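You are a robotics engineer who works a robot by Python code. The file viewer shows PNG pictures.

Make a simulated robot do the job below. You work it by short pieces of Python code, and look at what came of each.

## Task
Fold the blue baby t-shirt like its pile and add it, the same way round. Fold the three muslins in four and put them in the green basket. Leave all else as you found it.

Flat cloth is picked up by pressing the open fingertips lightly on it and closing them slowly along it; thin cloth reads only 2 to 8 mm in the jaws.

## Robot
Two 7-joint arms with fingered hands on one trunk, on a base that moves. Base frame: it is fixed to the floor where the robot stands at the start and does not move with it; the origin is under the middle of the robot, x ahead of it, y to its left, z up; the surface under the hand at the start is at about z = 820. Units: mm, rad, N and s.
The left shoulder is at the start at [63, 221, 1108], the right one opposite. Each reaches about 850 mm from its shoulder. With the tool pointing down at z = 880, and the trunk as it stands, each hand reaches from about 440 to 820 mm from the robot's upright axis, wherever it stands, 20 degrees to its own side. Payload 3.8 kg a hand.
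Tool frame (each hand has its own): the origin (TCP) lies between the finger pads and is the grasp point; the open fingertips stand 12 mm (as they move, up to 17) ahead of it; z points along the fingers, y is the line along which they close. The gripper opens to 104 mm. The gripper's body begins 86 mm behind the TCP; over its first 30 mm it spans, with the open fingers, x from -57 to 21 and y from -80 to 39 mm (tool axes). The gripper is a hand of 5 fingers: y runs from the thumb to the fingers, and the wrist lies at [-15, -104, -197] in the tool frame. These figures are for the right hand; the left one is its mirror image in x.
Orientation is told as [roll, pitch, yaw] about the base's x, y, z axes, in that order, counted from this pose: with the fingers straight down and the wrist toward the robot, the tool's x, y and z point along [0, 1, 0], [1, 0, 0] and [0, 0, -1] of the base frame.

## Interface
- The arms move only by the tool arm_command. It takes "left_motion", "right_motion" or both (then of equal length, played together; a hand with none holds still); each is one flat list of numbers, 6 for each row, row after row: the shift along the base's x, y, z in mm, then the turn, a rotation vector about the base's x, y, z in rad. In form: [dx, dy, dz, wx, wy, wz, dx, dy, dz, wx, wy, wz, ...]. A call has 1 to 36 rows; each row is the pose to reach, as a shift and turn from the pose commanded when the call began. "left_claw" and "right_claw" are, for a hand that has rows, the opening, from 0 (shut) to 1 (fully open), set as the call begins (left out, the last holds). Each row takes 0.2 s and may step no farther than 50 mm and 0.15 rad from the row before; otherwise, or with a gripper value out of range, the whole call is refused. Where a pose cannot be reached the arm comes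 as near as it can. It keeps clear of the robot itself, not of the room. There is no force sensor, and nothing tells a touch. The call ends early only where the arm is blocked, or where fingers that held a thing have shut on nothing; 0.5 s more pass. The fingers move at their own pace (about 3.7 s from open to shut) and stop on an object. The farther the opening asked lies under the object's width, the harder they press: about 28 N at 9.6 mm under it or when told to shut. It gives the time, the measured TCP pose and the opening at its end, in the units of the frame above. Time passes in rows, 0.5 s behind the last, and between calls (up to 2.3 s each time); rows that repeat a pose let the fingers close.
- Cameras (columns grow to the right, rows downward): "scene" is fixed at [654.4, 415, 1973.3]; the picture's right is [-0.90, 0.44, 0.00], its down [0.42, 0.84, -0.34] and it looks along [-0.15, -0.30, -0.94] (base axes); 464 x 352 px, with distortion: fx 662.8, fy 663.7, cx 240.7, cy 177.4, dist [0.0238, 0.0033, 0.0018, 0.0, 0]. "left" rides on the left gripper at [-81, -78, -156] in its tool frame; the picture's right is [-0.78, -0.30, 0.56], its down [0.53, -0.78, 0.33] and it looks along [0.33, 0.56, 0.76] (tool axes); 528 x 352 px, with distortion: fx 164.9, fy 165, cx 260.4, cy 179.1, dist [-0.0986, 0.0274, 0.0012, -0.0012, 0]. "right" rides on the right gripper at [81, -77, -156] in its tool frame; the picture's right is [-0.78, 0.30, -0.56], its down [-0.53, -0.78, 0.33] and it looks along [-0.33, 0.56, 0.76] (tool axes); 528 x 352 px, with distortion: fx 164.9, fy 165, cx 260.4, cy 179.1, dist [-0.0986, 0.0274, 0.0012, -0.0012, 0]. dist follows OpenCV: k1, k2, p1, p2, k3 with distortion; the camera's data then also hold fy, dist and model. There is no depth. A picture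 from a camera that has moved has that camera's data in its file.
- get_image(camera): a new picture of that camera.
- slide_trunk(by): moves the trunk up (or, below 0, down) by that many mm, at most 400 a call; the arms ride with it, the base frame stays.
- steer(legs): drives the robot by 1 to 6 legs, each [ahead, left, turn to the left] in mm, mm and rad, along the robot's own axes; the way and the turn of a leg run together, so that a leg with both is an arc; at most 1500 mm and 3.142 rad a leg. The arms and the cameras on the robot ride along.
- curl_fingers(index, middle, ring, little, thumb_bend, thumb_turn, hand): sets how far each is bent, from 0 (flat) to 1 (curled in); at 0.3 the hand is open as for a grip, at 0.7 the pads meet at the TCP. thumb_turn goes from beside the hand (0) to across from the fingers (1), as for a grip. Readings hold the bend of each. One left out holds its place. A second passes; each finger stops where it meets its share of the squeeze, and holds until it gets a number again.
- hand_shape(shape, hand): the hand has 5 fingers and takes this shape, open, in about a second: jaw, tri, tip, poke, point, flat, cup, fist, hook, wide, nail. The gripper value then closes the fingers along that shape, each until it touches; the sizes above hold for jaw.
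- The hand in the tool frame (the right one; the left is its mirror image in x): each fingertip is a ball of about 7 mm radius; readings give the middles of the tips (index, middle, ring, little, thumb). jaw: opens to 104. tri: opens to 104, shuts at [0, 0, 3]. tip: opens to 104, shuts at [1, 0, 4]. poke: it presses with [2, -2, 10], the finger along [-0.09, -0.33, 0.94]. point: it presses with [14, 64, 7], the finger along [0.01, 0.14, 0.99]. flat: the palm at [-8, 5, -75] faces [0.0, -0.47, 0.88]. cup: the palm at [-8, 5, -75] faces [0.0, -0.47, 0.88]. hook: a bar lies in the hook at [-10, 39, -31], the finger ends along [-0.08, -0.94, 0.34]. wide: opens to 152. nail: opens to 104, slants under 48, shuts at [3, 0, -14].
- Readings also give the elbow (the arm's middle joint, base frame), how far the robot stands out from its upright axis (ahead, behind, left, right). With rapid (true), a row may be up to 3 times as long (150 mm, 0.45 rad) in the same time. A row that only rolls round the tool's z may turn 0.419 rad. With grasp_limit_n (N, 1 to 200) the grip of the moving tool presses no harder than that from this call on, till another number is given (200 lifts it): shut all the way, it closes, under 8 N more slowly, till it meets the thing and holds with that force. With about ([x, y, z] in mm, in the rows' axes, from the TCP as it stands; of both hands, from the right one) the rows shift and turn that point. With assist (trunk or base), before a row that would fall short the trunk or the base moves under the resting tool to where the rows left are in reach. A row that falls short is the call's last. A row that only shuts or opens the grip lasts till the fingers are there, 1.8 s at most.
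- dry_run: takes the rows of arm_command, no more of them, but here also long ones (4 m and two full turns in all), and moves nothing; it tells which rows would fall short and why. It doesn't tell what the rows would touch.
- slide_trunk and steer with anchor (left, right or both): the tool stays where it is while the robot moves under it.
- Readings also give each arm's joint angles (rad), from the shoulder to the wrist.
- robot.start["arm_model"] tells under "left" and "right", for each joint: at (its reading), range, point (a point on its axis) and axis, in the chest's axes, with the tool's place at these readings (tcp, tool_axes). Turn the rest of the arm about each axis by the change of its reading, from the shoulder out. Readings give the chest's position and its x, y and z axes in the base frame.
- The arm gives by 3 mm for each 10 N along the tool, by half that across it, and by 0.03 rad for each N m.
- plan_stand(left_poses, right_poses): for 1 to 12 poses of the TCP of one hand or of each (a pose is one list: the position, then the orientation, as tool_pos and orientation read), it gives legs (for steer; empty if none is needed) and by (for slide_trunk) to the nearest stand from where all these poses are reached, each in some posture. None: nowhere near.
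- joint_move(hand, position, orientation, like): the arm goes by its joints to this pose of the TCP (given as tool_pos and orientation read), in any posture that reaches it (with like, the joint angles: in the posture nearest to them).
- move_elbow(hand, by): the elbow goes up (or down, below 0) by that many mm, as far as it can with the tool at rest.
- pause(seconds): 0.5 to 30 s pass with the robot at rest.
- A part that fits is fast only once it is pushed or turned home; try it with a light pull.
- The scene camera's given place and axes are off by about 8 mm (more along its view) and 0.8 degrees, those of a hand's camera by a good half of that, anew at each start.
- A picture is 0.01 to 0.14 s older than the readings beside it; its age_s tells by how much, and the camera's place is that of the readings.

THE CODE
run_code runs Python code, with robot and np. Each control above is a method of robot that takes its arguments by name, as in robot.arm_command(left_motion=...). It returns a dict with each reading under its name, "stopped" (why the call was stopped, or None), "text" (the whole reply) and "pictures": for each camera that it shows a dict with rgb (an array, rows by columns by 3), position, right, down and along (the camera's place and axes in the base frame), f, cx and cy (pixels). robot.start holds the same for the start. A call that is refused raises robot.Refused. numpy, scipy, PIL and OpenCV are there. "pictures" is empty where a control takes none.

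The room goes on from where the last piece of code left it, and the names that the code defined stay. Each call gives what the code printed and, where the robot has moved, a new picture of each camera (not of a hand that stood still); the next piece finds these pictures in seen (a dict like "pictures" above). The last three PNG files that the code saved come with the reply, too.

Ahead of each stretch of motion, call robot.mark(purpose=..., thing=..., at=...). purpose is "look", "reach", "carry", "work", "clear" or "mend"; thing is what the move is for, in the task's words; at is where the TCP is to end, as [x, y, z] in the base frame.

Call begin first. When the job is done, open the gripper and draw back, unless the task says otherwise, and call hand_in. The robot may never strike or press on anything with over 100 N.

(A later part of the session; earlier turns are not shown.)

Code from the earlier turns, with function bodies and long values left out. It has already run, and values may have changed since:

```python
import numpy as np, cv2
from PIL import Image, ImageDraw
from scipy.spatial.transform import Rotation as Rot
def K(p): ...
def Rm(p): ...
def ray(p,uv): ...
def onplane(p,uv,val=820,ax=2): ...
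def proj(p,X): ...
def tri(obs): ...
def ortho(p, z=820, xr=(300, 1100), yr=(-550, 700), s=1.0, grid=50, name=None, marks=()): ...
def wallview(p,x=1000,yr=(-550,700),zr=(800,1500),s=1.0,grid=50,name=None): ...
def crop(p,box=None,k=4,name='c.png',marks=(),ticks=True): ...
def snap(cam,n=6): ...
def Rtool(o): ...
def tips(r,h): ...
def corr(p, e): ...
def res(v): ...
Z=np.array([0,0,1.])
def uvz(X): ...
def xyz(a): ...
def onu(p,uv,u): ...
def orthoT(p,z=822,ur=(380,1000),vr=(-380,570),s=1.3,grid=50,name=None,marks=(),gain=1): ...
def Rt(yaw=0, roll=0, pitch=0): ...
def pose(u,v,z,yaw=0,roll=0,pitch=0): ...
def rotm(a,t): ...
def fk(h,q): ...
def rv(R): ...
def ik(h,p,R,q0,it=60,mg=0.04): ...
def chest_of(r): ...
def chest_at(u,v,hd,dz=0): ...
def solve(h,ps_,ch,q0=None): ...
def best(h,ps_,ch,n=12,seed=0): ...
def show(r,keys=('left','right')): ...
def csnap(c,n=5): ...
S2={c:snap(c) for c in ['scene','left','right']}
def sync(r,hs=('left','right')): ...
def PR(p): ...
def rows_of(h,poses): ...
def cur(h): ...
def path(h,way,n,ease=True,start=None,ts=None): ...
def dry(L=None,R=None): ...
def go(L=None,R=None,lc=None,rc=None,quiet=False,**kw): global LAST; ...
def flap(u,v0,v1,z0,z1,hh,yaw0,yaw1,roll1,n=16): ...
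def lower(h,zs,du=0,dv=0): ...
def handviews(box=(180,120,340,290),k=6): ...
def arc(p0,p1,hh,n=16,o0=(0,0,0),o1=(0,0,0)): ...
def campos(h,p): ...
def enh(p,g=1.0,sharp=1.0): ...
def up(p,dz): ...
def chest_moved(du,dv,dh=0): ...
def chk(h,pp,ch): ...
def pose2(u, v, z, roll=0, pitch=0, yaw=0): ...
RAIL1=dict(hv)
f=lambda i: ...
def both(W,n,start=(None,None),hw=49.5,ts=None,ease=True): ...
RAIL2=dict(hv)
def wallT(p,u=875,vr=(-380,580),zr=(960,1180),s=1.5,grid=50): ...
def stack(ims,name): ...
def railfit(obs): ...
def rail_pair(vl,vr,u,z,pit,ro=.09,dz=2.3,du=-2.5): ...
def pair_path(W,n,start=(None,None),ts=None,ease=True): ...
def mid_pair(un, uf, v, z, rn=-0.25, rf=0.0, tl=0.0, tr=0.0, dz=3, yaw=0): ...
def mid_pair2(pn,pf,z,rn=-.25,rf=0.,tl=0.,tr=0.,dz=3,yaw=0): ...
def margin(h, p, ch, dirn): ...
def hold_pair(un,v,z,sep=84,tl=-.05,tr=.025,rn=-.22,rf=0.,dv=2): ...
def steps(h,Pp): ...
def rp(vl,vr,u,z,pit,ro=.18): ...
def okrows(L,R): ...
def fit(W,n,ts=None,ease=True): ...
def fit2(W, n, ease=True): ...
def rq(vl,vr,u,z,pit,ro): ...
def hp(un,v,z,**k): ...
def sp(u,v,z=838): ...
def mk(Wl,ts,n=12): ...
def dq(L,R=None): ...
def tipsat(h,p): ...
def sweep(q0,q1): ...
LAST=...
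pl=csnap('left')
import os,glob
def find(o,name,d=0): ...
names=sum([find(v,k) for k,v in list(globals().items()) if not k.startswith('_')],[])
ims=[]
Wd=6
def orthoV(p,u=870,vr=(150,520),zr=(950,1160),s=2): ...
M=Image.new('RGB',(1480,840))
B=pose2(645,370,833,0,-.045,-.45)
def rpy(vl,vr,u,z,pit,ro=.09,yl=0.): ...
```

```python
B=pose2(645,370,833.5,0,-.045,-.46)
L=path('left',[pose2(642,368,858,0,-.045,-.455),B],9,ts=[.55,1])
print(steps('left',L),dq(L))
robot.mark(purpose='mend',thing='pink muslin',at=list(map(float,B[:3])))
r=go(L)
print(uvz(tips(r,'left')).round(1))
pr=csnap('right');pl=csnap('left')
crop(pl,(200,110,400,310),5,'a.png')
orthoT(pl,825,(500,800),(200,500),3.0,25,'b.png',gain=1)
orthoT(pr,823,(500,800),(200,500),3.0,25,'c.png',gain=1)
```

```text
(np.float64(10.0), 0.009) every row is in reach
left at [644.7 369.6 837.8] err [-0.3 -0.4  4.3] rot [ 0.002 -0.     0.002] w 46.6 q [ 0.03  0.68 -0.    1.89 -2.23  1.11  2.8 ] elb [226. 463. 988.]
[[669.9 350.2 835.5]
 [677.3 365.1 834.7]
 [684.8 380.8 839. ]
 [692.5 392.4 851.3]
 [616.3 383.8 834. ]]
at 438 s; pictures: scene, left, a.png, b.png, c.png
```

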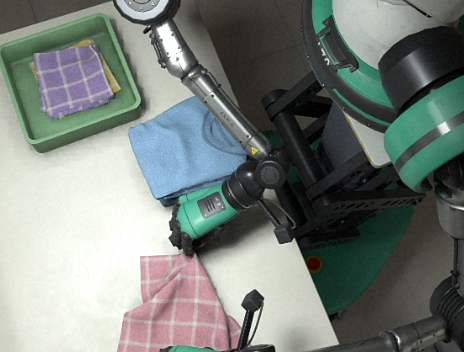

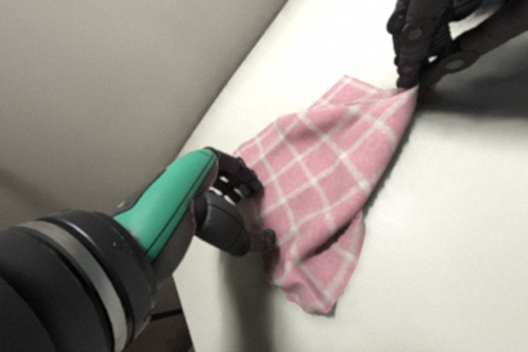

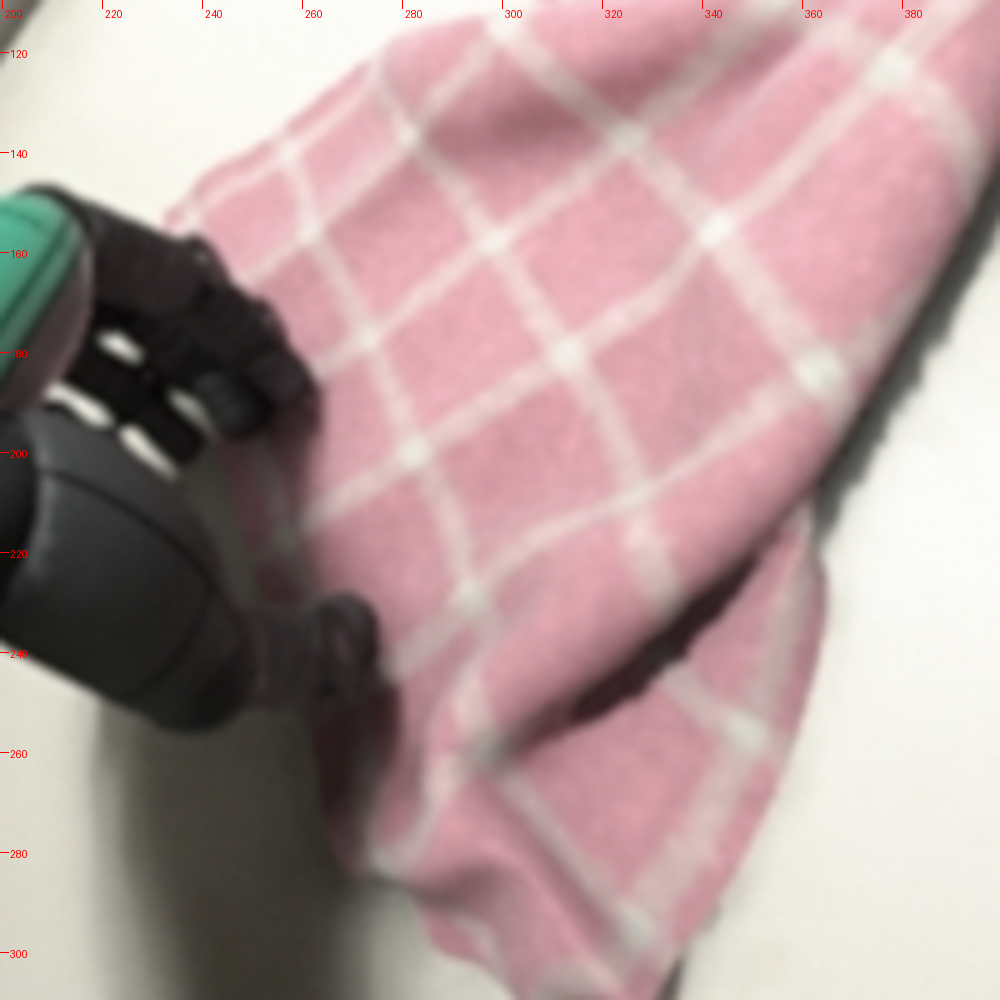

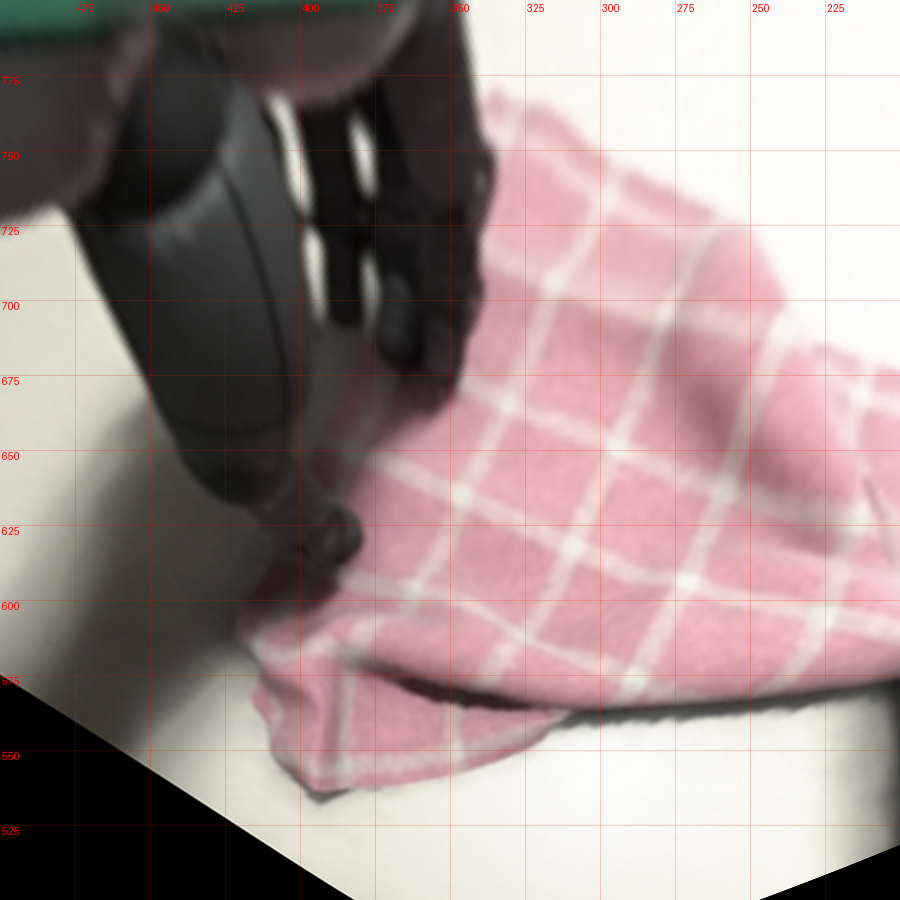

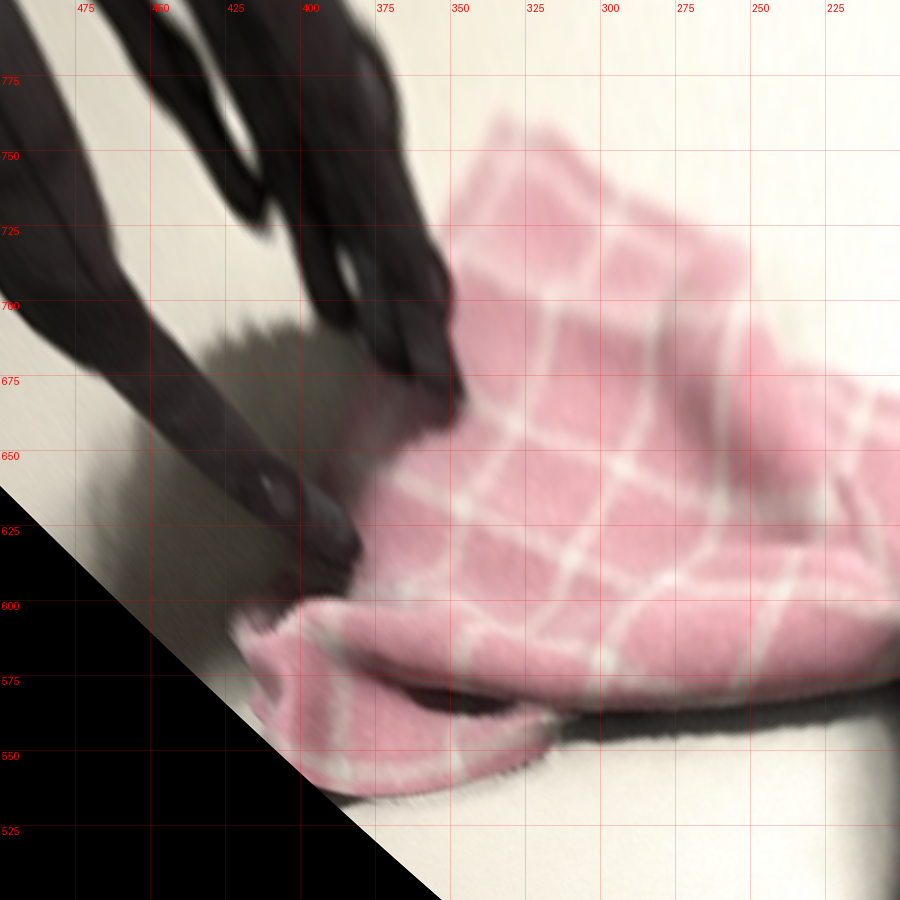

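```python
B=pose2(645,370,832.7,0,-.045,-.46)
r=go([B]*9,lc=0,grasp_limit_n=10)
print(uvz(tips(r,'left')).round(1))
pr=csnap('right');pl=csnap('left')
crop(pl,(200,110,400,310),5,'a.png')
orthoT(pr,823,(500,800),(200,500),3.0,25,'c.png',gain=1)
```

```text
left at [644.8 369.6 836.7] err [-0.2 -0.4  4. ] rot [ 0.001 -0.003  0.002] w 0.0 q [ 0.03  0.68 -0.    1.89 -2.22  1.11  2.8 ] elb [224. 463. 988.]
[[642.3 364.7 832.8]
 [651.2 379.9 832.8]
 [656.5 394.8 836.4]
 [664.8 406.5 848.5]
 [634.1 376.3 832.7]]
at 442 s; pictures: scene, left, a.png, c.png
```

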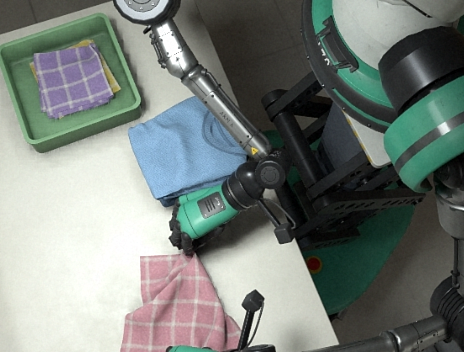

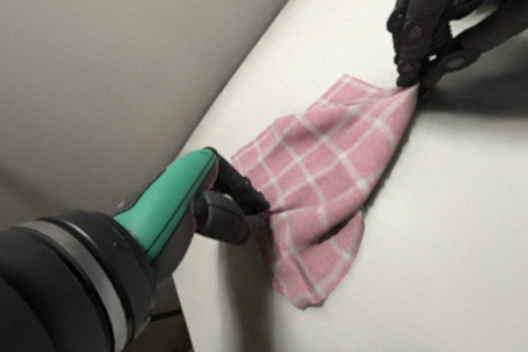

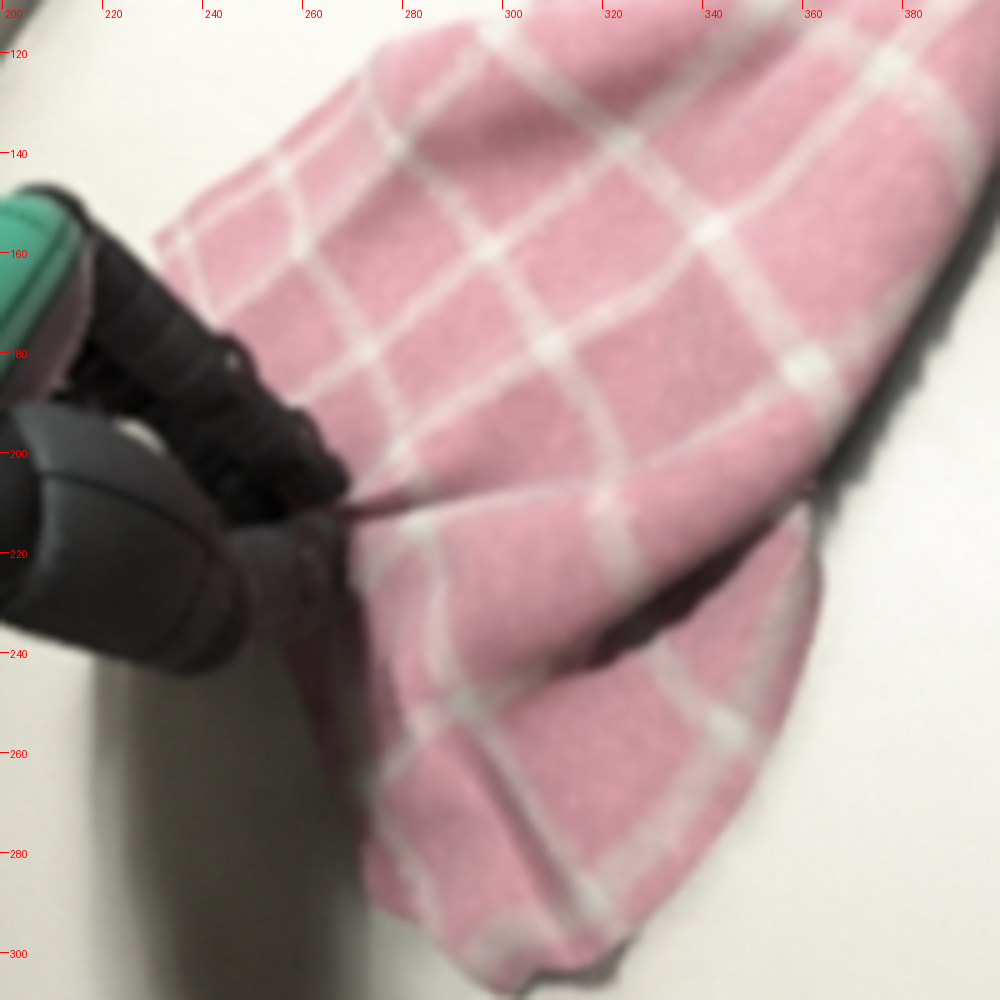

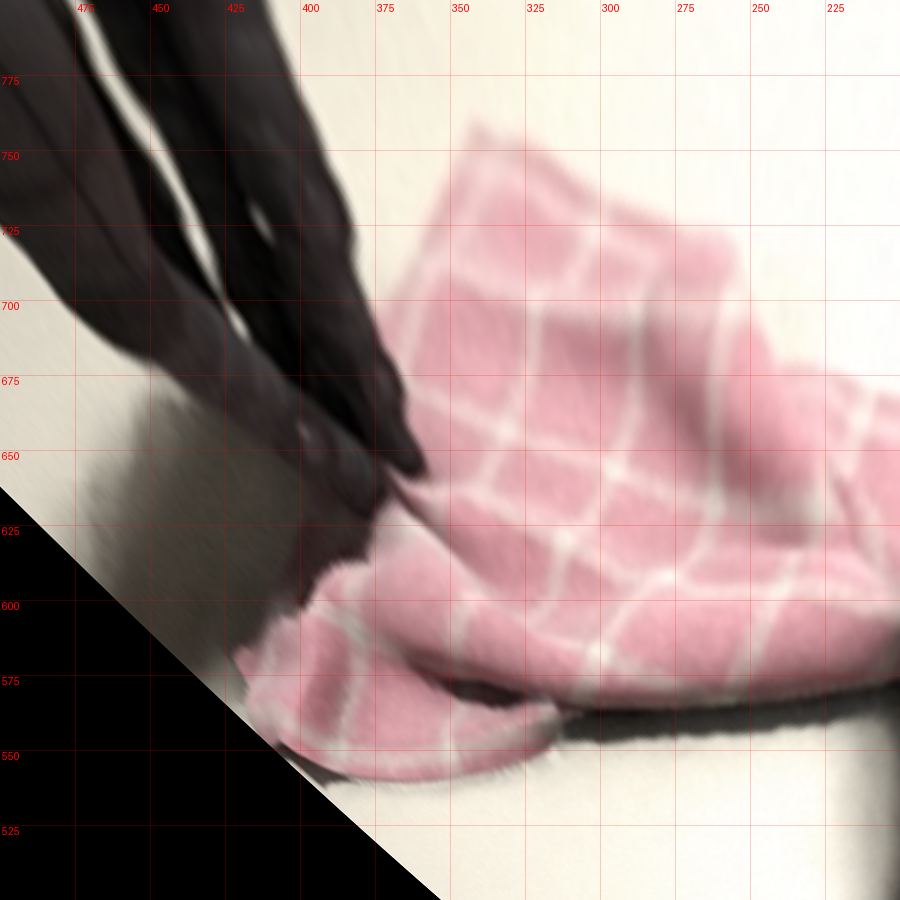

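```python
W=[(pose2(646,371,852,0,-.045,-.46),pose2(578,186,853,.1,-.32,0)),(pose2(650,376,888,-.01,-.07,-.43),pose2(594,186,884,.1,-.31,-.03))]
L,R=fit(W,9,ts=[.5,1])
r=go(L,R)
pr=csnap('right');pl=csnap('left')
crop(pl,(200,60,450,340),4,'a.png');crop(pr,(60,60,330,330),4,'b.png')
```

```text
left at [649.9 376.3 888.3] err [-0.1  0.3  0.3] rot [-0.    -0.002 -0.003] w 0.0 q [ 0.06  0.72  0.06  1.96 -2.18  1.2   2.86] elb [232. 471. 996.]
right at [593.3 185.1 883.8] err [-0.7 -0.9 -0.2] rot [-0.002 -0.004  0.006] w 0.0 q [ 1.41  0.09 -1.94  1.89  0.31 -1.66  2.09] elb [ 525. -146. 1137.]
at 445 s; pictures: scene, right, left, a.png, b.png
```

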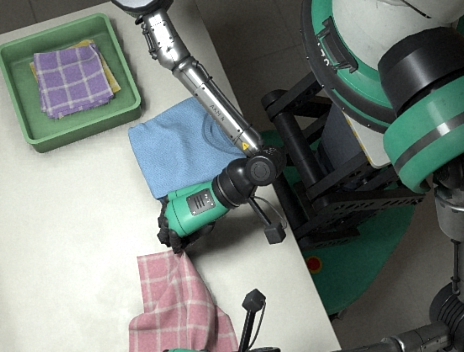

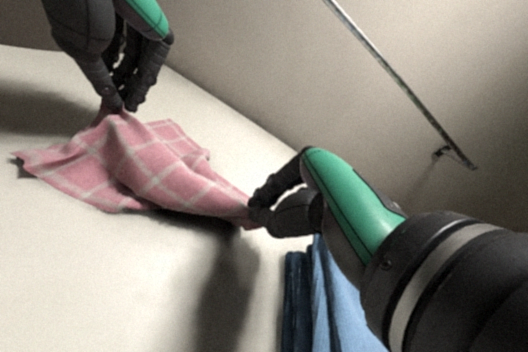

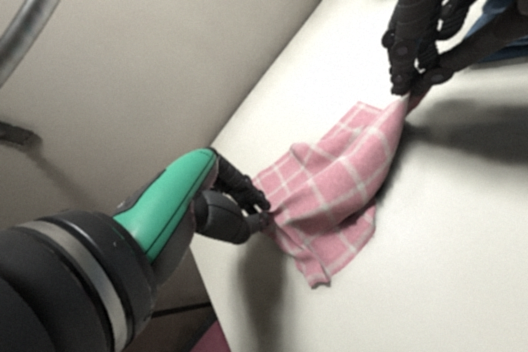

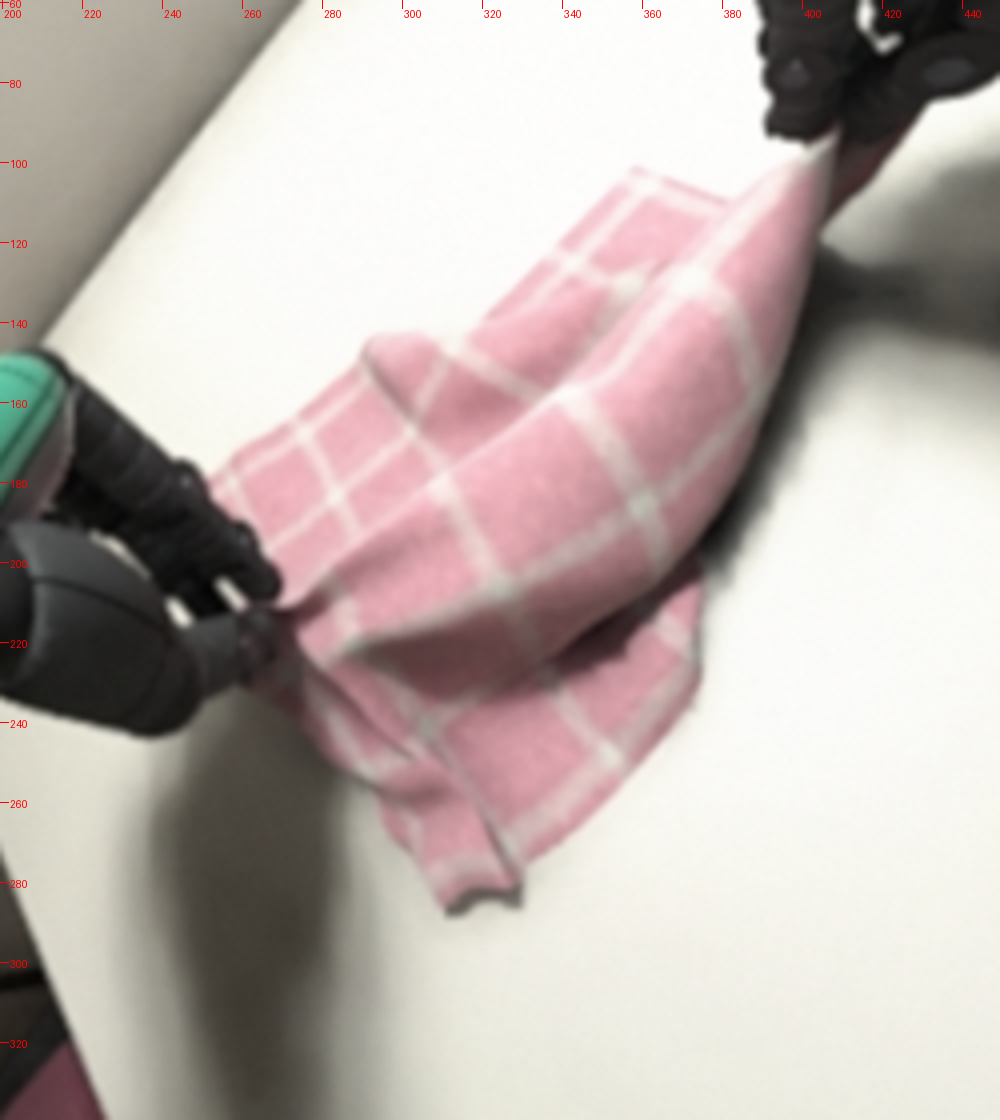

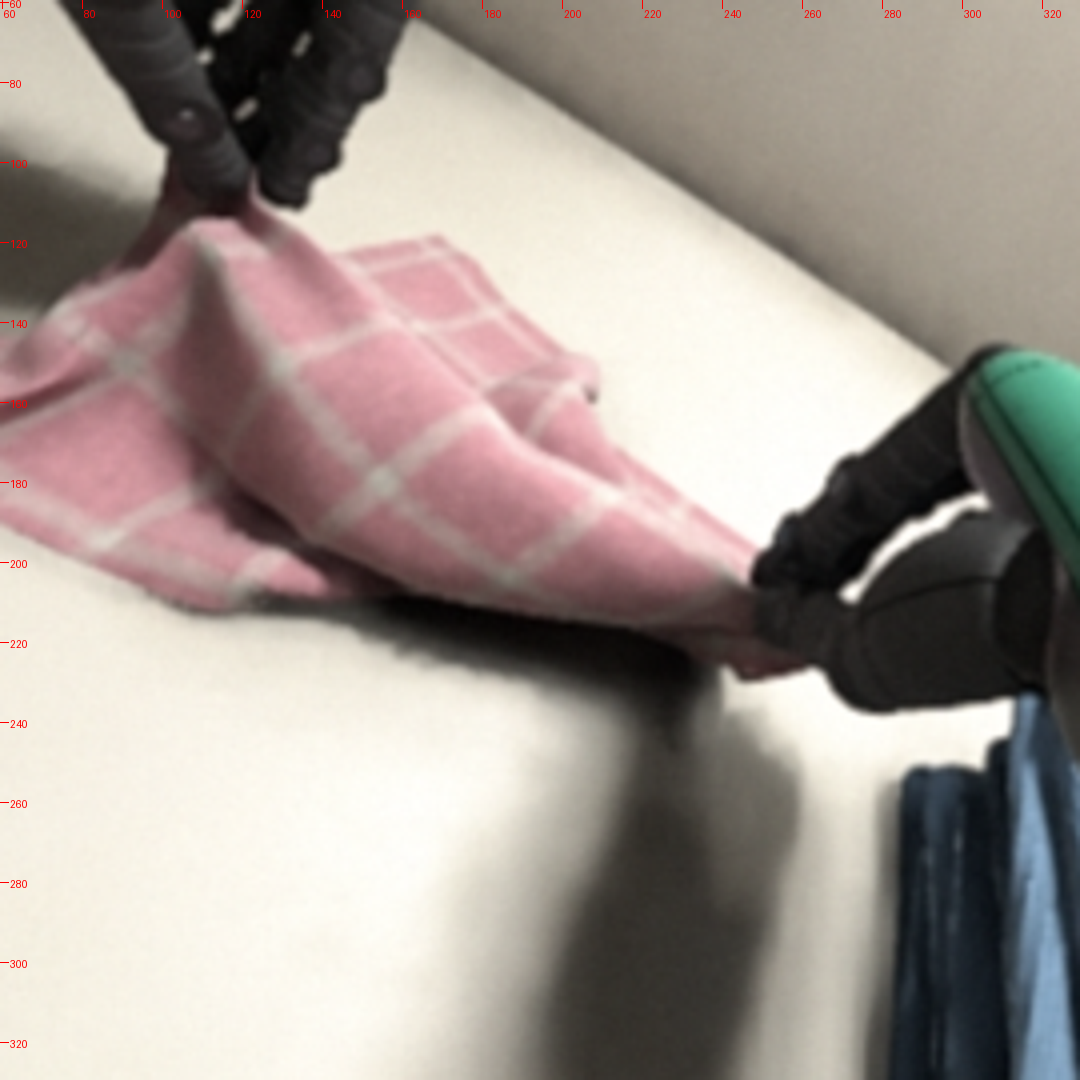

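```python
print([k for k in LAST.keys()])
print(LAST.get('chest'), {k:LAST[k] for k in LAST if 'chest' in k})
```

```text
['stopped', 'text', 'time_s', 'left_tool_pos', 'left_orientation', 'left_grip_width', 'left_shape', 'left_bend', 'left_fingertips', 'left_joint angles', 'left_elbow', 'right_tool_pos', 'right_orientation', 'right_grip_width', 'right_shape', 'right_bend', 'right_fingertips', 'right_joint angles', 'right_elbow', "left joints allow a turn about the tool's z of", "right joints allow a turn about the tool's z of", 'trunk travel left (down, up)', 'robot x, y, heading', 'stands out', 'chest position', 'chest axes', 'pictures']
None {'chest position': [194.5, 37.0, 1218.7], 'chest axes': [[0.9967, -0.0331, -0.0743], [0.0331, 0.9995, -0.0001], [0.0742, -0.0023, 0.9972]]}
at 445 s; pictures: none, as the robot has not moved
```

```python
from scipy.optimize import least_squares
def fk(h,q,r=None):
    r=r or LAST;m=robot.start['arm_model'][h]
    R=np.eye(3);t=np.zeros(3);el=None
    for i in range(7):
        if i==3: el=R@np.array(m['point'][3])+t
        a=np.array(m['axis'][i]);a/=np.linalg.norm(a);p=np.array(m['point'][i])
        Ri=Rot.from_rotvec(a*(q[i]-m['at'][i])).as_matrix()
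        t=t+R@(p-Ri@p);R=R@Ri
    C=np.array(r['chest axes']).T;c=np.array(r['chest position'])
    return C@(R@np.array(m['tcp'])+t)+c, C@R@np.array(m['tool_axes']).T, C@el+c
p,Rm,el=fk('left',LAST['left_joint angles']);print(p,LAST['left_tool_pos'],el,LAST['left_elbow']);print(Rm-Rtool(LAST['left_orientation']))
def ik(h,P,q0,q2=None):
    Rt_=Rtool(P[3:])
    def f(q):
        p,Rm,el=fk(h,q)
        e=np.r_[(p-P[:3])/300,Rot.from_matrix(Rm@Rt_.T).as_rotvec()]
        return np.r_[e,(q[1]-q2) if q2 is not None else 0,1e-3*(q-q0)]
    s=least_squares(f,q0);return s.x,s.cost
q=np.array(LAST['left_joint angles'])
for nm,(u,z,pit) in dict(hang=(715,985,-.3),mid=(650,915,-.37),down=(564,842,-.47)).items():
  for yl in (0,-.25):
    P=rpy(406,200,u,z,pit,yl=yl)[0];q0=q.copy();print(nm,yl)
    for q2 in (.5,.7,.9,1.1,1.3,1.5):
        q0,c=ik('left',P,q0,q2);print('   ',q0.round(2),round(c,4),uvz(fk('left',q0)[2]).round(0))
```

```text
[681.19  315.687 888.128] [681.7, 315.0, 888.3] [274.01  448.621 996.376] [274.0, 448.2, 996.1]
[[ 0.    -0.    -0.002]
 [-0.    -0.001  0.002]
 [ 0.001 -0.003 -0.   ]]
hang 0
    [ 0.23  0.5   0.18  2.01 -2.51  1.25  3.18] 0.0 [277. 426. 970.]
    [ 0.2   0.7   0.1   2.01 -2.43  1.14  3.34] 0.0 [ 263.  471. 1000.]
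    [ 0.19  0.9  -0.    2.01 -2.36  1.01  3.49] 0.0 [ 253.  509. 1039.]
    [ 0.21  1.1  -0.13  2.01 -2.31  0.88  3.64] 0.0 [ 249.  539. 1085.]
    [ 0.35  1.3  -0.36  2.01 -2.29  0.75  3.81] 0.0 [ 251.  559. 1138.]
    [ 1.44  1.48 -1.57  2.03 -2.32  0.57  4.05] 0.0004 [ 254.  569. 1204.]
hang -0.25
    [ 0.29  0.5   0.24  1.89 -2.25  1.31  2.86] 0.0 [291. 428. 975.]
    [ 0.25  0.7   0.14  1.89 -2.13  1.16  2.98] 0.0 [ 272.  473. 1004.]
    [ 0.22  0.9   0.03  1.89 -2.03  1.    3.08] 0.0 [ 259.  510. 1041.]
    [ 0.23  1.1  -0.1   1.89 -1.93  0.83  3.17] 0.0 [ 252.  539. 1087.]
    [ 0.36  1.3  -0.34  1.89 -1.84  0.66  3.25] 0.0 [ 251.  559. 1139.]
    [ 1.44  1.48 -1.57  1.91 -1.73  0.43  3.34] 0.0003 [ 254.  569. 1205.]
mid 0
    [-0.2   0.5   0.29  2.16 -2.46  0.93  3.14] 0.0 [167. 422. 965.]
    [-0.27  0.7   0.24  2.16 -2.46  0.81  3.33] 0.0 [ 160.  468. 1000.]
    [-0.33  0.9   0.2   2.16 -2.5   0.69  3.55] 0.0 [ 160.  507. 1042.]
    [-0.4   1.1   0.17  2.16 -2.58  0.59  3.8 ] 0.0 [ 169.  538. 1089.]
    [-0.5   1.3   0.18  2.16 -2.73  0.5   4.12] 0.0 [ 185.  559. 1139.]
    [-0.9   1.5   0.48  2.16 -2.96  0.44  4.51] 0.0 [ 209.  570. 1190.]
mid -0.25
    [-0.13  0.5   0.36  2.04 -2.11  1.03  2.74] 0.0 [185. 425. 964.]
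    [-0.21  0.7   0.3   2.04 -2.03  0.86  2.85] 0.0 [172. 470. 999.]
    [-0.29  0.9   0.25  2.04 -1.98  0.69  2.97] 0.0 [ 168.  508. 1041.]
    [-0.37  1.1   0.22  2.04 -1.94  0.52  3.09] 0.0 [ 172.  539. 1089.]
    [-0.5   1.3   0.23  2.04 -1.96  0.34  3.26] 0.0 [ 186.  559. 1140.]
    [-1.04  1.5   0.66  2.04 -2.17  0.17  3.62] 0.0 [ 208.  570. 1194.]
down 0
    [-0.68  0.5   0.34  2.2  -2.33  0.41  2.99] 0.0 [  56.  417. 1014.]
    [-0.76  0.7   0.3   2.2  -2.63  0.29  3.44] 0.0 [  63.  464. 1049.]
    [-0.85  0.9   0.28  2.2  -3.21  0.24  4.15] 0.0 [  81.  504. 1087.]
    [-0.95  1.1   0.29  2.2  -3.73  0.31  4.82] 0.0 [ 109.  536. 1127.]
    [-1.15  1.3   0.38  2.2  -3.98  0.43  5.22] 0.0 [ 146.  558. 1167.]
    [-2.44  1.49  1.56  2.19 -4.08  0.63  5.51] 0.0001 [ 203.  571. 1210.]
down -0.25
    [-0.59  0.5   0.42  2.08 -1.73  0.62  2.35] 0.0 [  74.  420. 1003.]
    [-0.7   0.7   0.37  2.08 -1.63  0.43  2.39] 0.0 [  75.  466. 1041.]
    [-0.8   0.9   0.35  2.08 -1.49  0.23  2.38] 0.0 [  87.  506. 1084.]
    [-0.94  1.1   0.36  2.08 -0.75  0.05  1.78] 0.0 [ 111.  537. 1128.]
    [-1.19  1.3   0.49  2.08 -1.74 -0.17  2.9 ] 0.0 [ 146.  559. 1172.]
    [-2.4   1.48  1.57  2.06 -1.52 -0.4   2.84] 0.0004 [ 201.  571. 1213.]
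at 445 s; pictures: none, as the robot has not moved
```

```python
def rpy2(vl,vr,u,z,pit,yl,ro=.09,rol=-.03):
    return pose2(u-.3,vl,z+2.5,rol,pit,yl),pose2(u+.3,vr,z-2.5,ro,pit,0)
W=[(pose2(680,392,948,-.02,-.16,-.36),pose2(655,193,943,.1,-.3,-.03)),rpy2(403,200,712,985,-.25,-.29)]
L,R=fit2(W,12)
print(dq(L,R),steps('left',L),steps('right',R))
robot.mark(purpose='work',thing='pink muslin',at=list(map(float,L[-1][:3])))
r=go(L,R)
ps=csnap('scene');pr=csnap('right');pl=csnap('left')
crop(pl,(200,60,450,340),4,'a.png');crop(pr,(60,60,330,330),4,'b.png')
M=Image.new('RGB',(1480,500))
for i,p in enumerate([pl,pr]): M.paste(orthoV(p,712,(120,490),(800,1050)),(740*i,0))
M.save('c.png')
```

```text
every row is in reach (np.float64(13.1), 0.025) (np.float64(16.8), 0.013)
left at [711.6 402.7 987.6] err [-0.1 -0.3  0.1] rot [-0.001 -0.001 -0.002] w 0.0 q [ 0.29  0.66  0.14  1.91 -2.2   1.25  2.95] elb [283. 464. 998.]
right at [712.2 199.3 981.9] err [-0.1 -0.7 -0.6] rot [ 0.003 -0.005  0.001] w 0.0 q [ 1.58  0.14 -1.71  1.66  0.58 -1.42  1.75] elb [ 536. -159. 1193.]
Traceback (most recent call last):
  File "code168", line 8, in <module>
    ps=csnap('scene');pr=csnap('right');pl=csnap('left')
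  File "code13", line 6, in csnap
    def csnap(c,n=5): return corr(snap(c,n),E[c])
                             ~~~~^^^^^^^^^^^^^^^^
  File "code6", line 5, in corr
    M=Rm(p); q=dict(p); M2=Rot.from_rotvec(e[:3]).as_matrix()@M
TypeError: 'numpy.ndarray' object is not callable
at 449 s; pictures: scene, right, left
```

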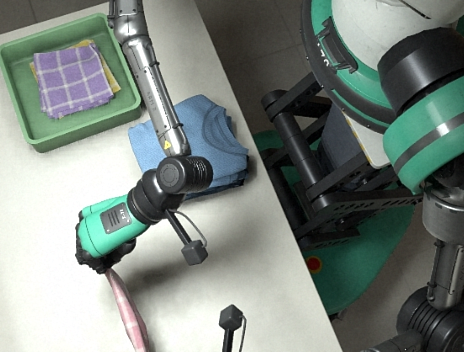

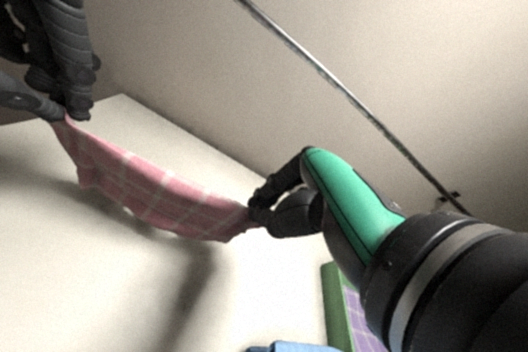

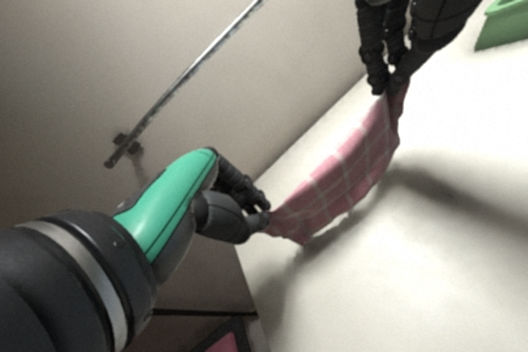

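```python
import linecache
ls=linecache.cache['code2'][2];i=[k for k,l in enumerate(ls) if l.startswith('def Rm')][0];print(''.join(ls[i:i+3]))
def Rm(p):
    M=np.array([p['right'],p['down'],p['along']],float)
    U,_,Vt=np.linalg.svd(M);return U@Vt
ps=csnap('scene');pr=csnap('right');pl=csnap('left')
crop(pl,(230,60,450,280),4,'a.png');crop(pr,(30,80,290,280),4,'b.png')
M=Image.new('RGB',(1480,500))
for i,p in enumerate([pl,pr]): M.paste(orthoV(p,712,(120,490),(800,1050)),(740*i,0))
M.save('c.png')
```

```text
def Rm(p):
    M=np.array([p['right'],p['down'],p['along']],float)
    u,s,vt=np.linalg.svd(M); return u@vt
at 449 s; pictures: a.png, b.png, c.png
```

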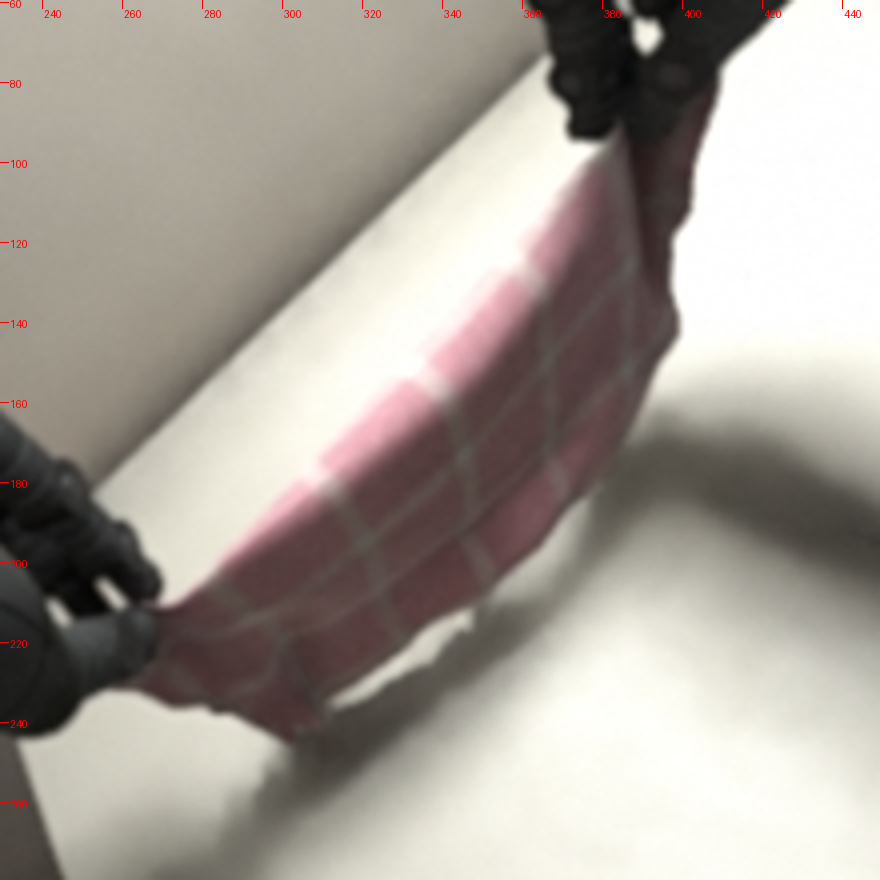

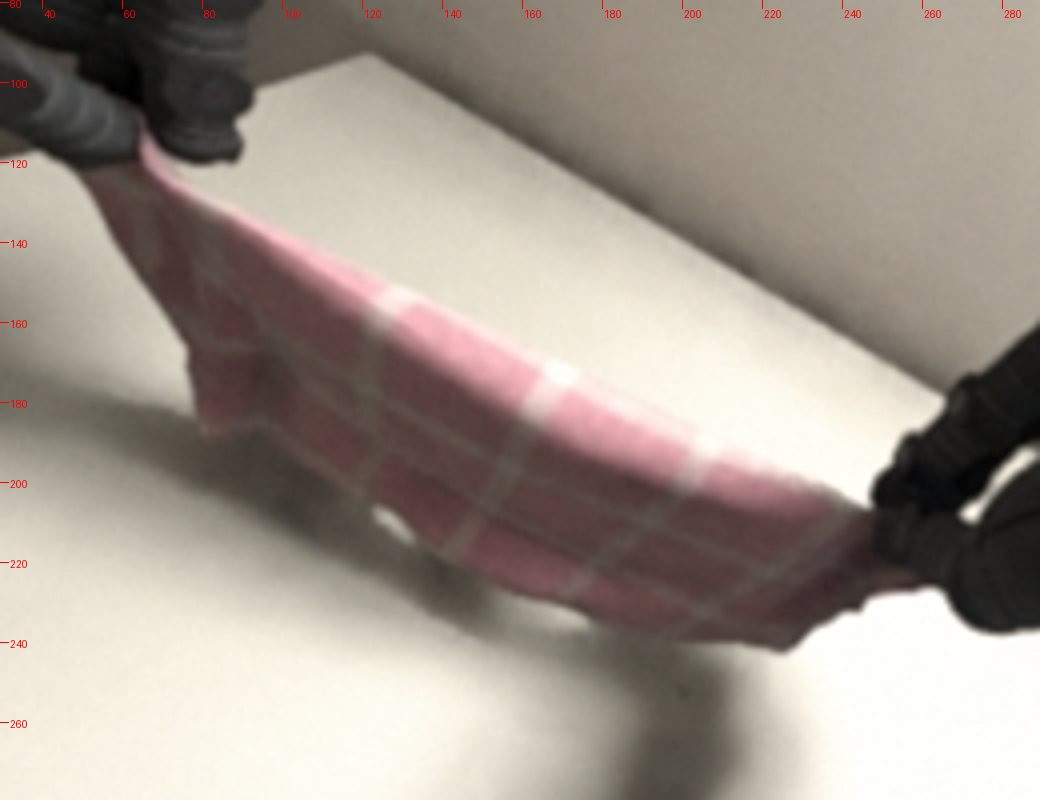

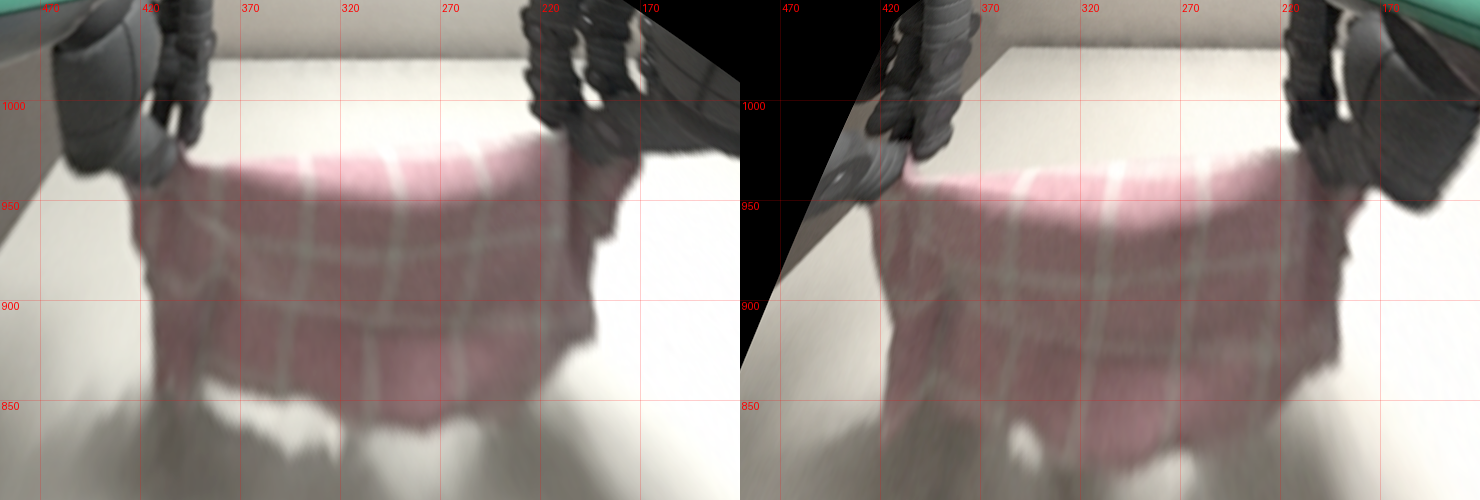

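```python
for nm,a,b in (('R corner',(399,143),(226,242)),('L corner',(301,246),(80,188)),('cross',(365,147),(192,211)),('cross2',(345,173),(155,196)),('bot4',(352,204),(142,221)),('bot3',(371,186),(170,230))):
    X,res=tri([(pl,a),(pr,b)]);print(nm,uvz(X).round(0),np.round(res,1))
crop(ps,(70,230,200,352),8,'a.png')
q=dict(pl);q['rgb']=(255*np.clip(pl['rgb']/170.,0,1)**.8).astype(np.uint8);crop(q,(320,70,430,220),7,'b.png')
q=dict(pr);q['rgb']=(255*np.clip(pr['rgb']/170.,0,1)**.8).astype(np.uint8);crop(q,(130,160,280,260),7,'c.png')
```

```text
R corner [709. 195. 884.] [1.9 1.9]
L corner [712. 415. 844.] [5.3 5.3]
cross [696. 262. 951.] [3.9 3.9]
cross2 [691. 302. 950.] [2.5 2.5]
bot4 [690. 311. 881.] [3.8 3.8]
bot3 [692. 274. 882.] [1.7 1.7]
at 449 s; pictures: a.png, b.png, c.png
```

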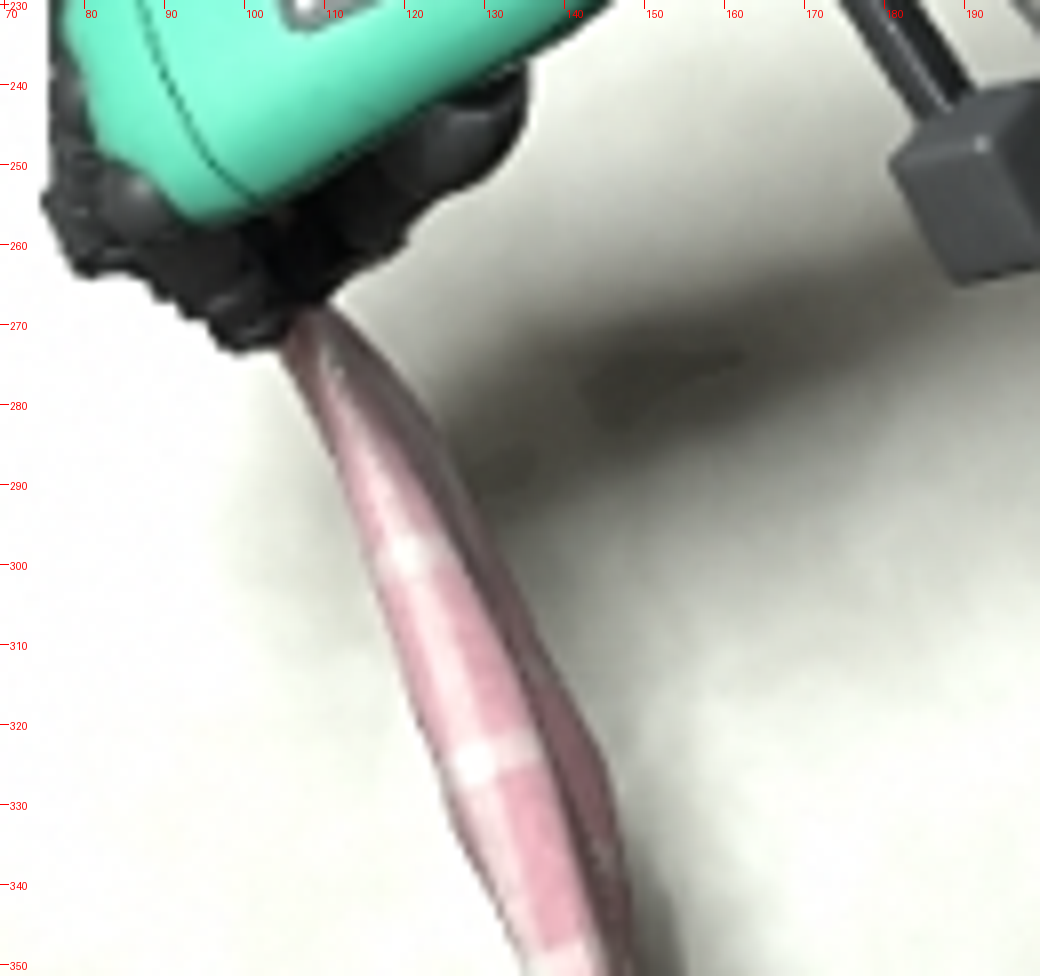

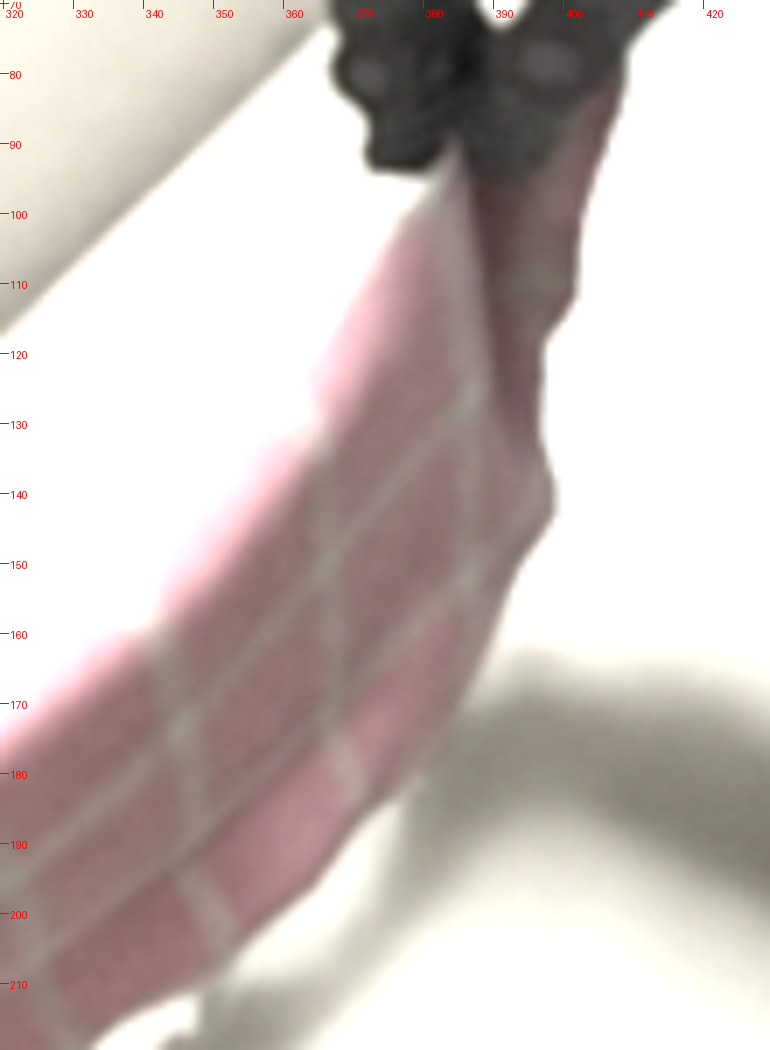

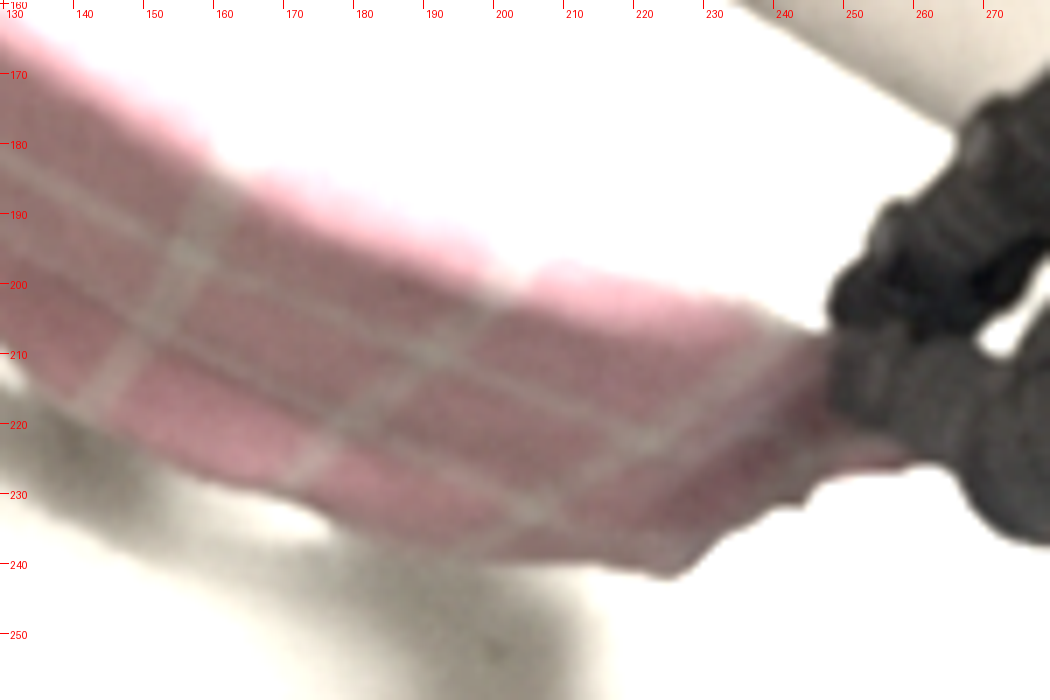

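```python
pl=csnap('left',12);pr=csnap('right',12);ps=csnap('scene',8)
M=Image.new('RGB',(1600,700))
M.paste(orthoT(pl,824,(560,910),(100,500),2,50),(0,0));M.paste(orthoT(pr,821,(560,910),(100,500),2,50),(800,0));M.save('a.png')
def stretch(p,lo,hi,box,k,name):
    q=dict(p);q['rgb']=(255*np.clip((p['rgb'].astype(float)-lo)/(hi-lo),0,1)).astype(np.uint8);crop(q,box,k,name)
stretch(pl,30,130,(350,70,425,190),9,'b.png');stretch(pr,40,140,(180,190,275,255),12,'c.png')
print(uvz(pl['position']),uvz(pr['position']))
```

```text
[ 580.557  361.059 1119.149] [ 596.38   263.444 1119.675]
at 449 s; pictures: a.png, b.png, c.png
```

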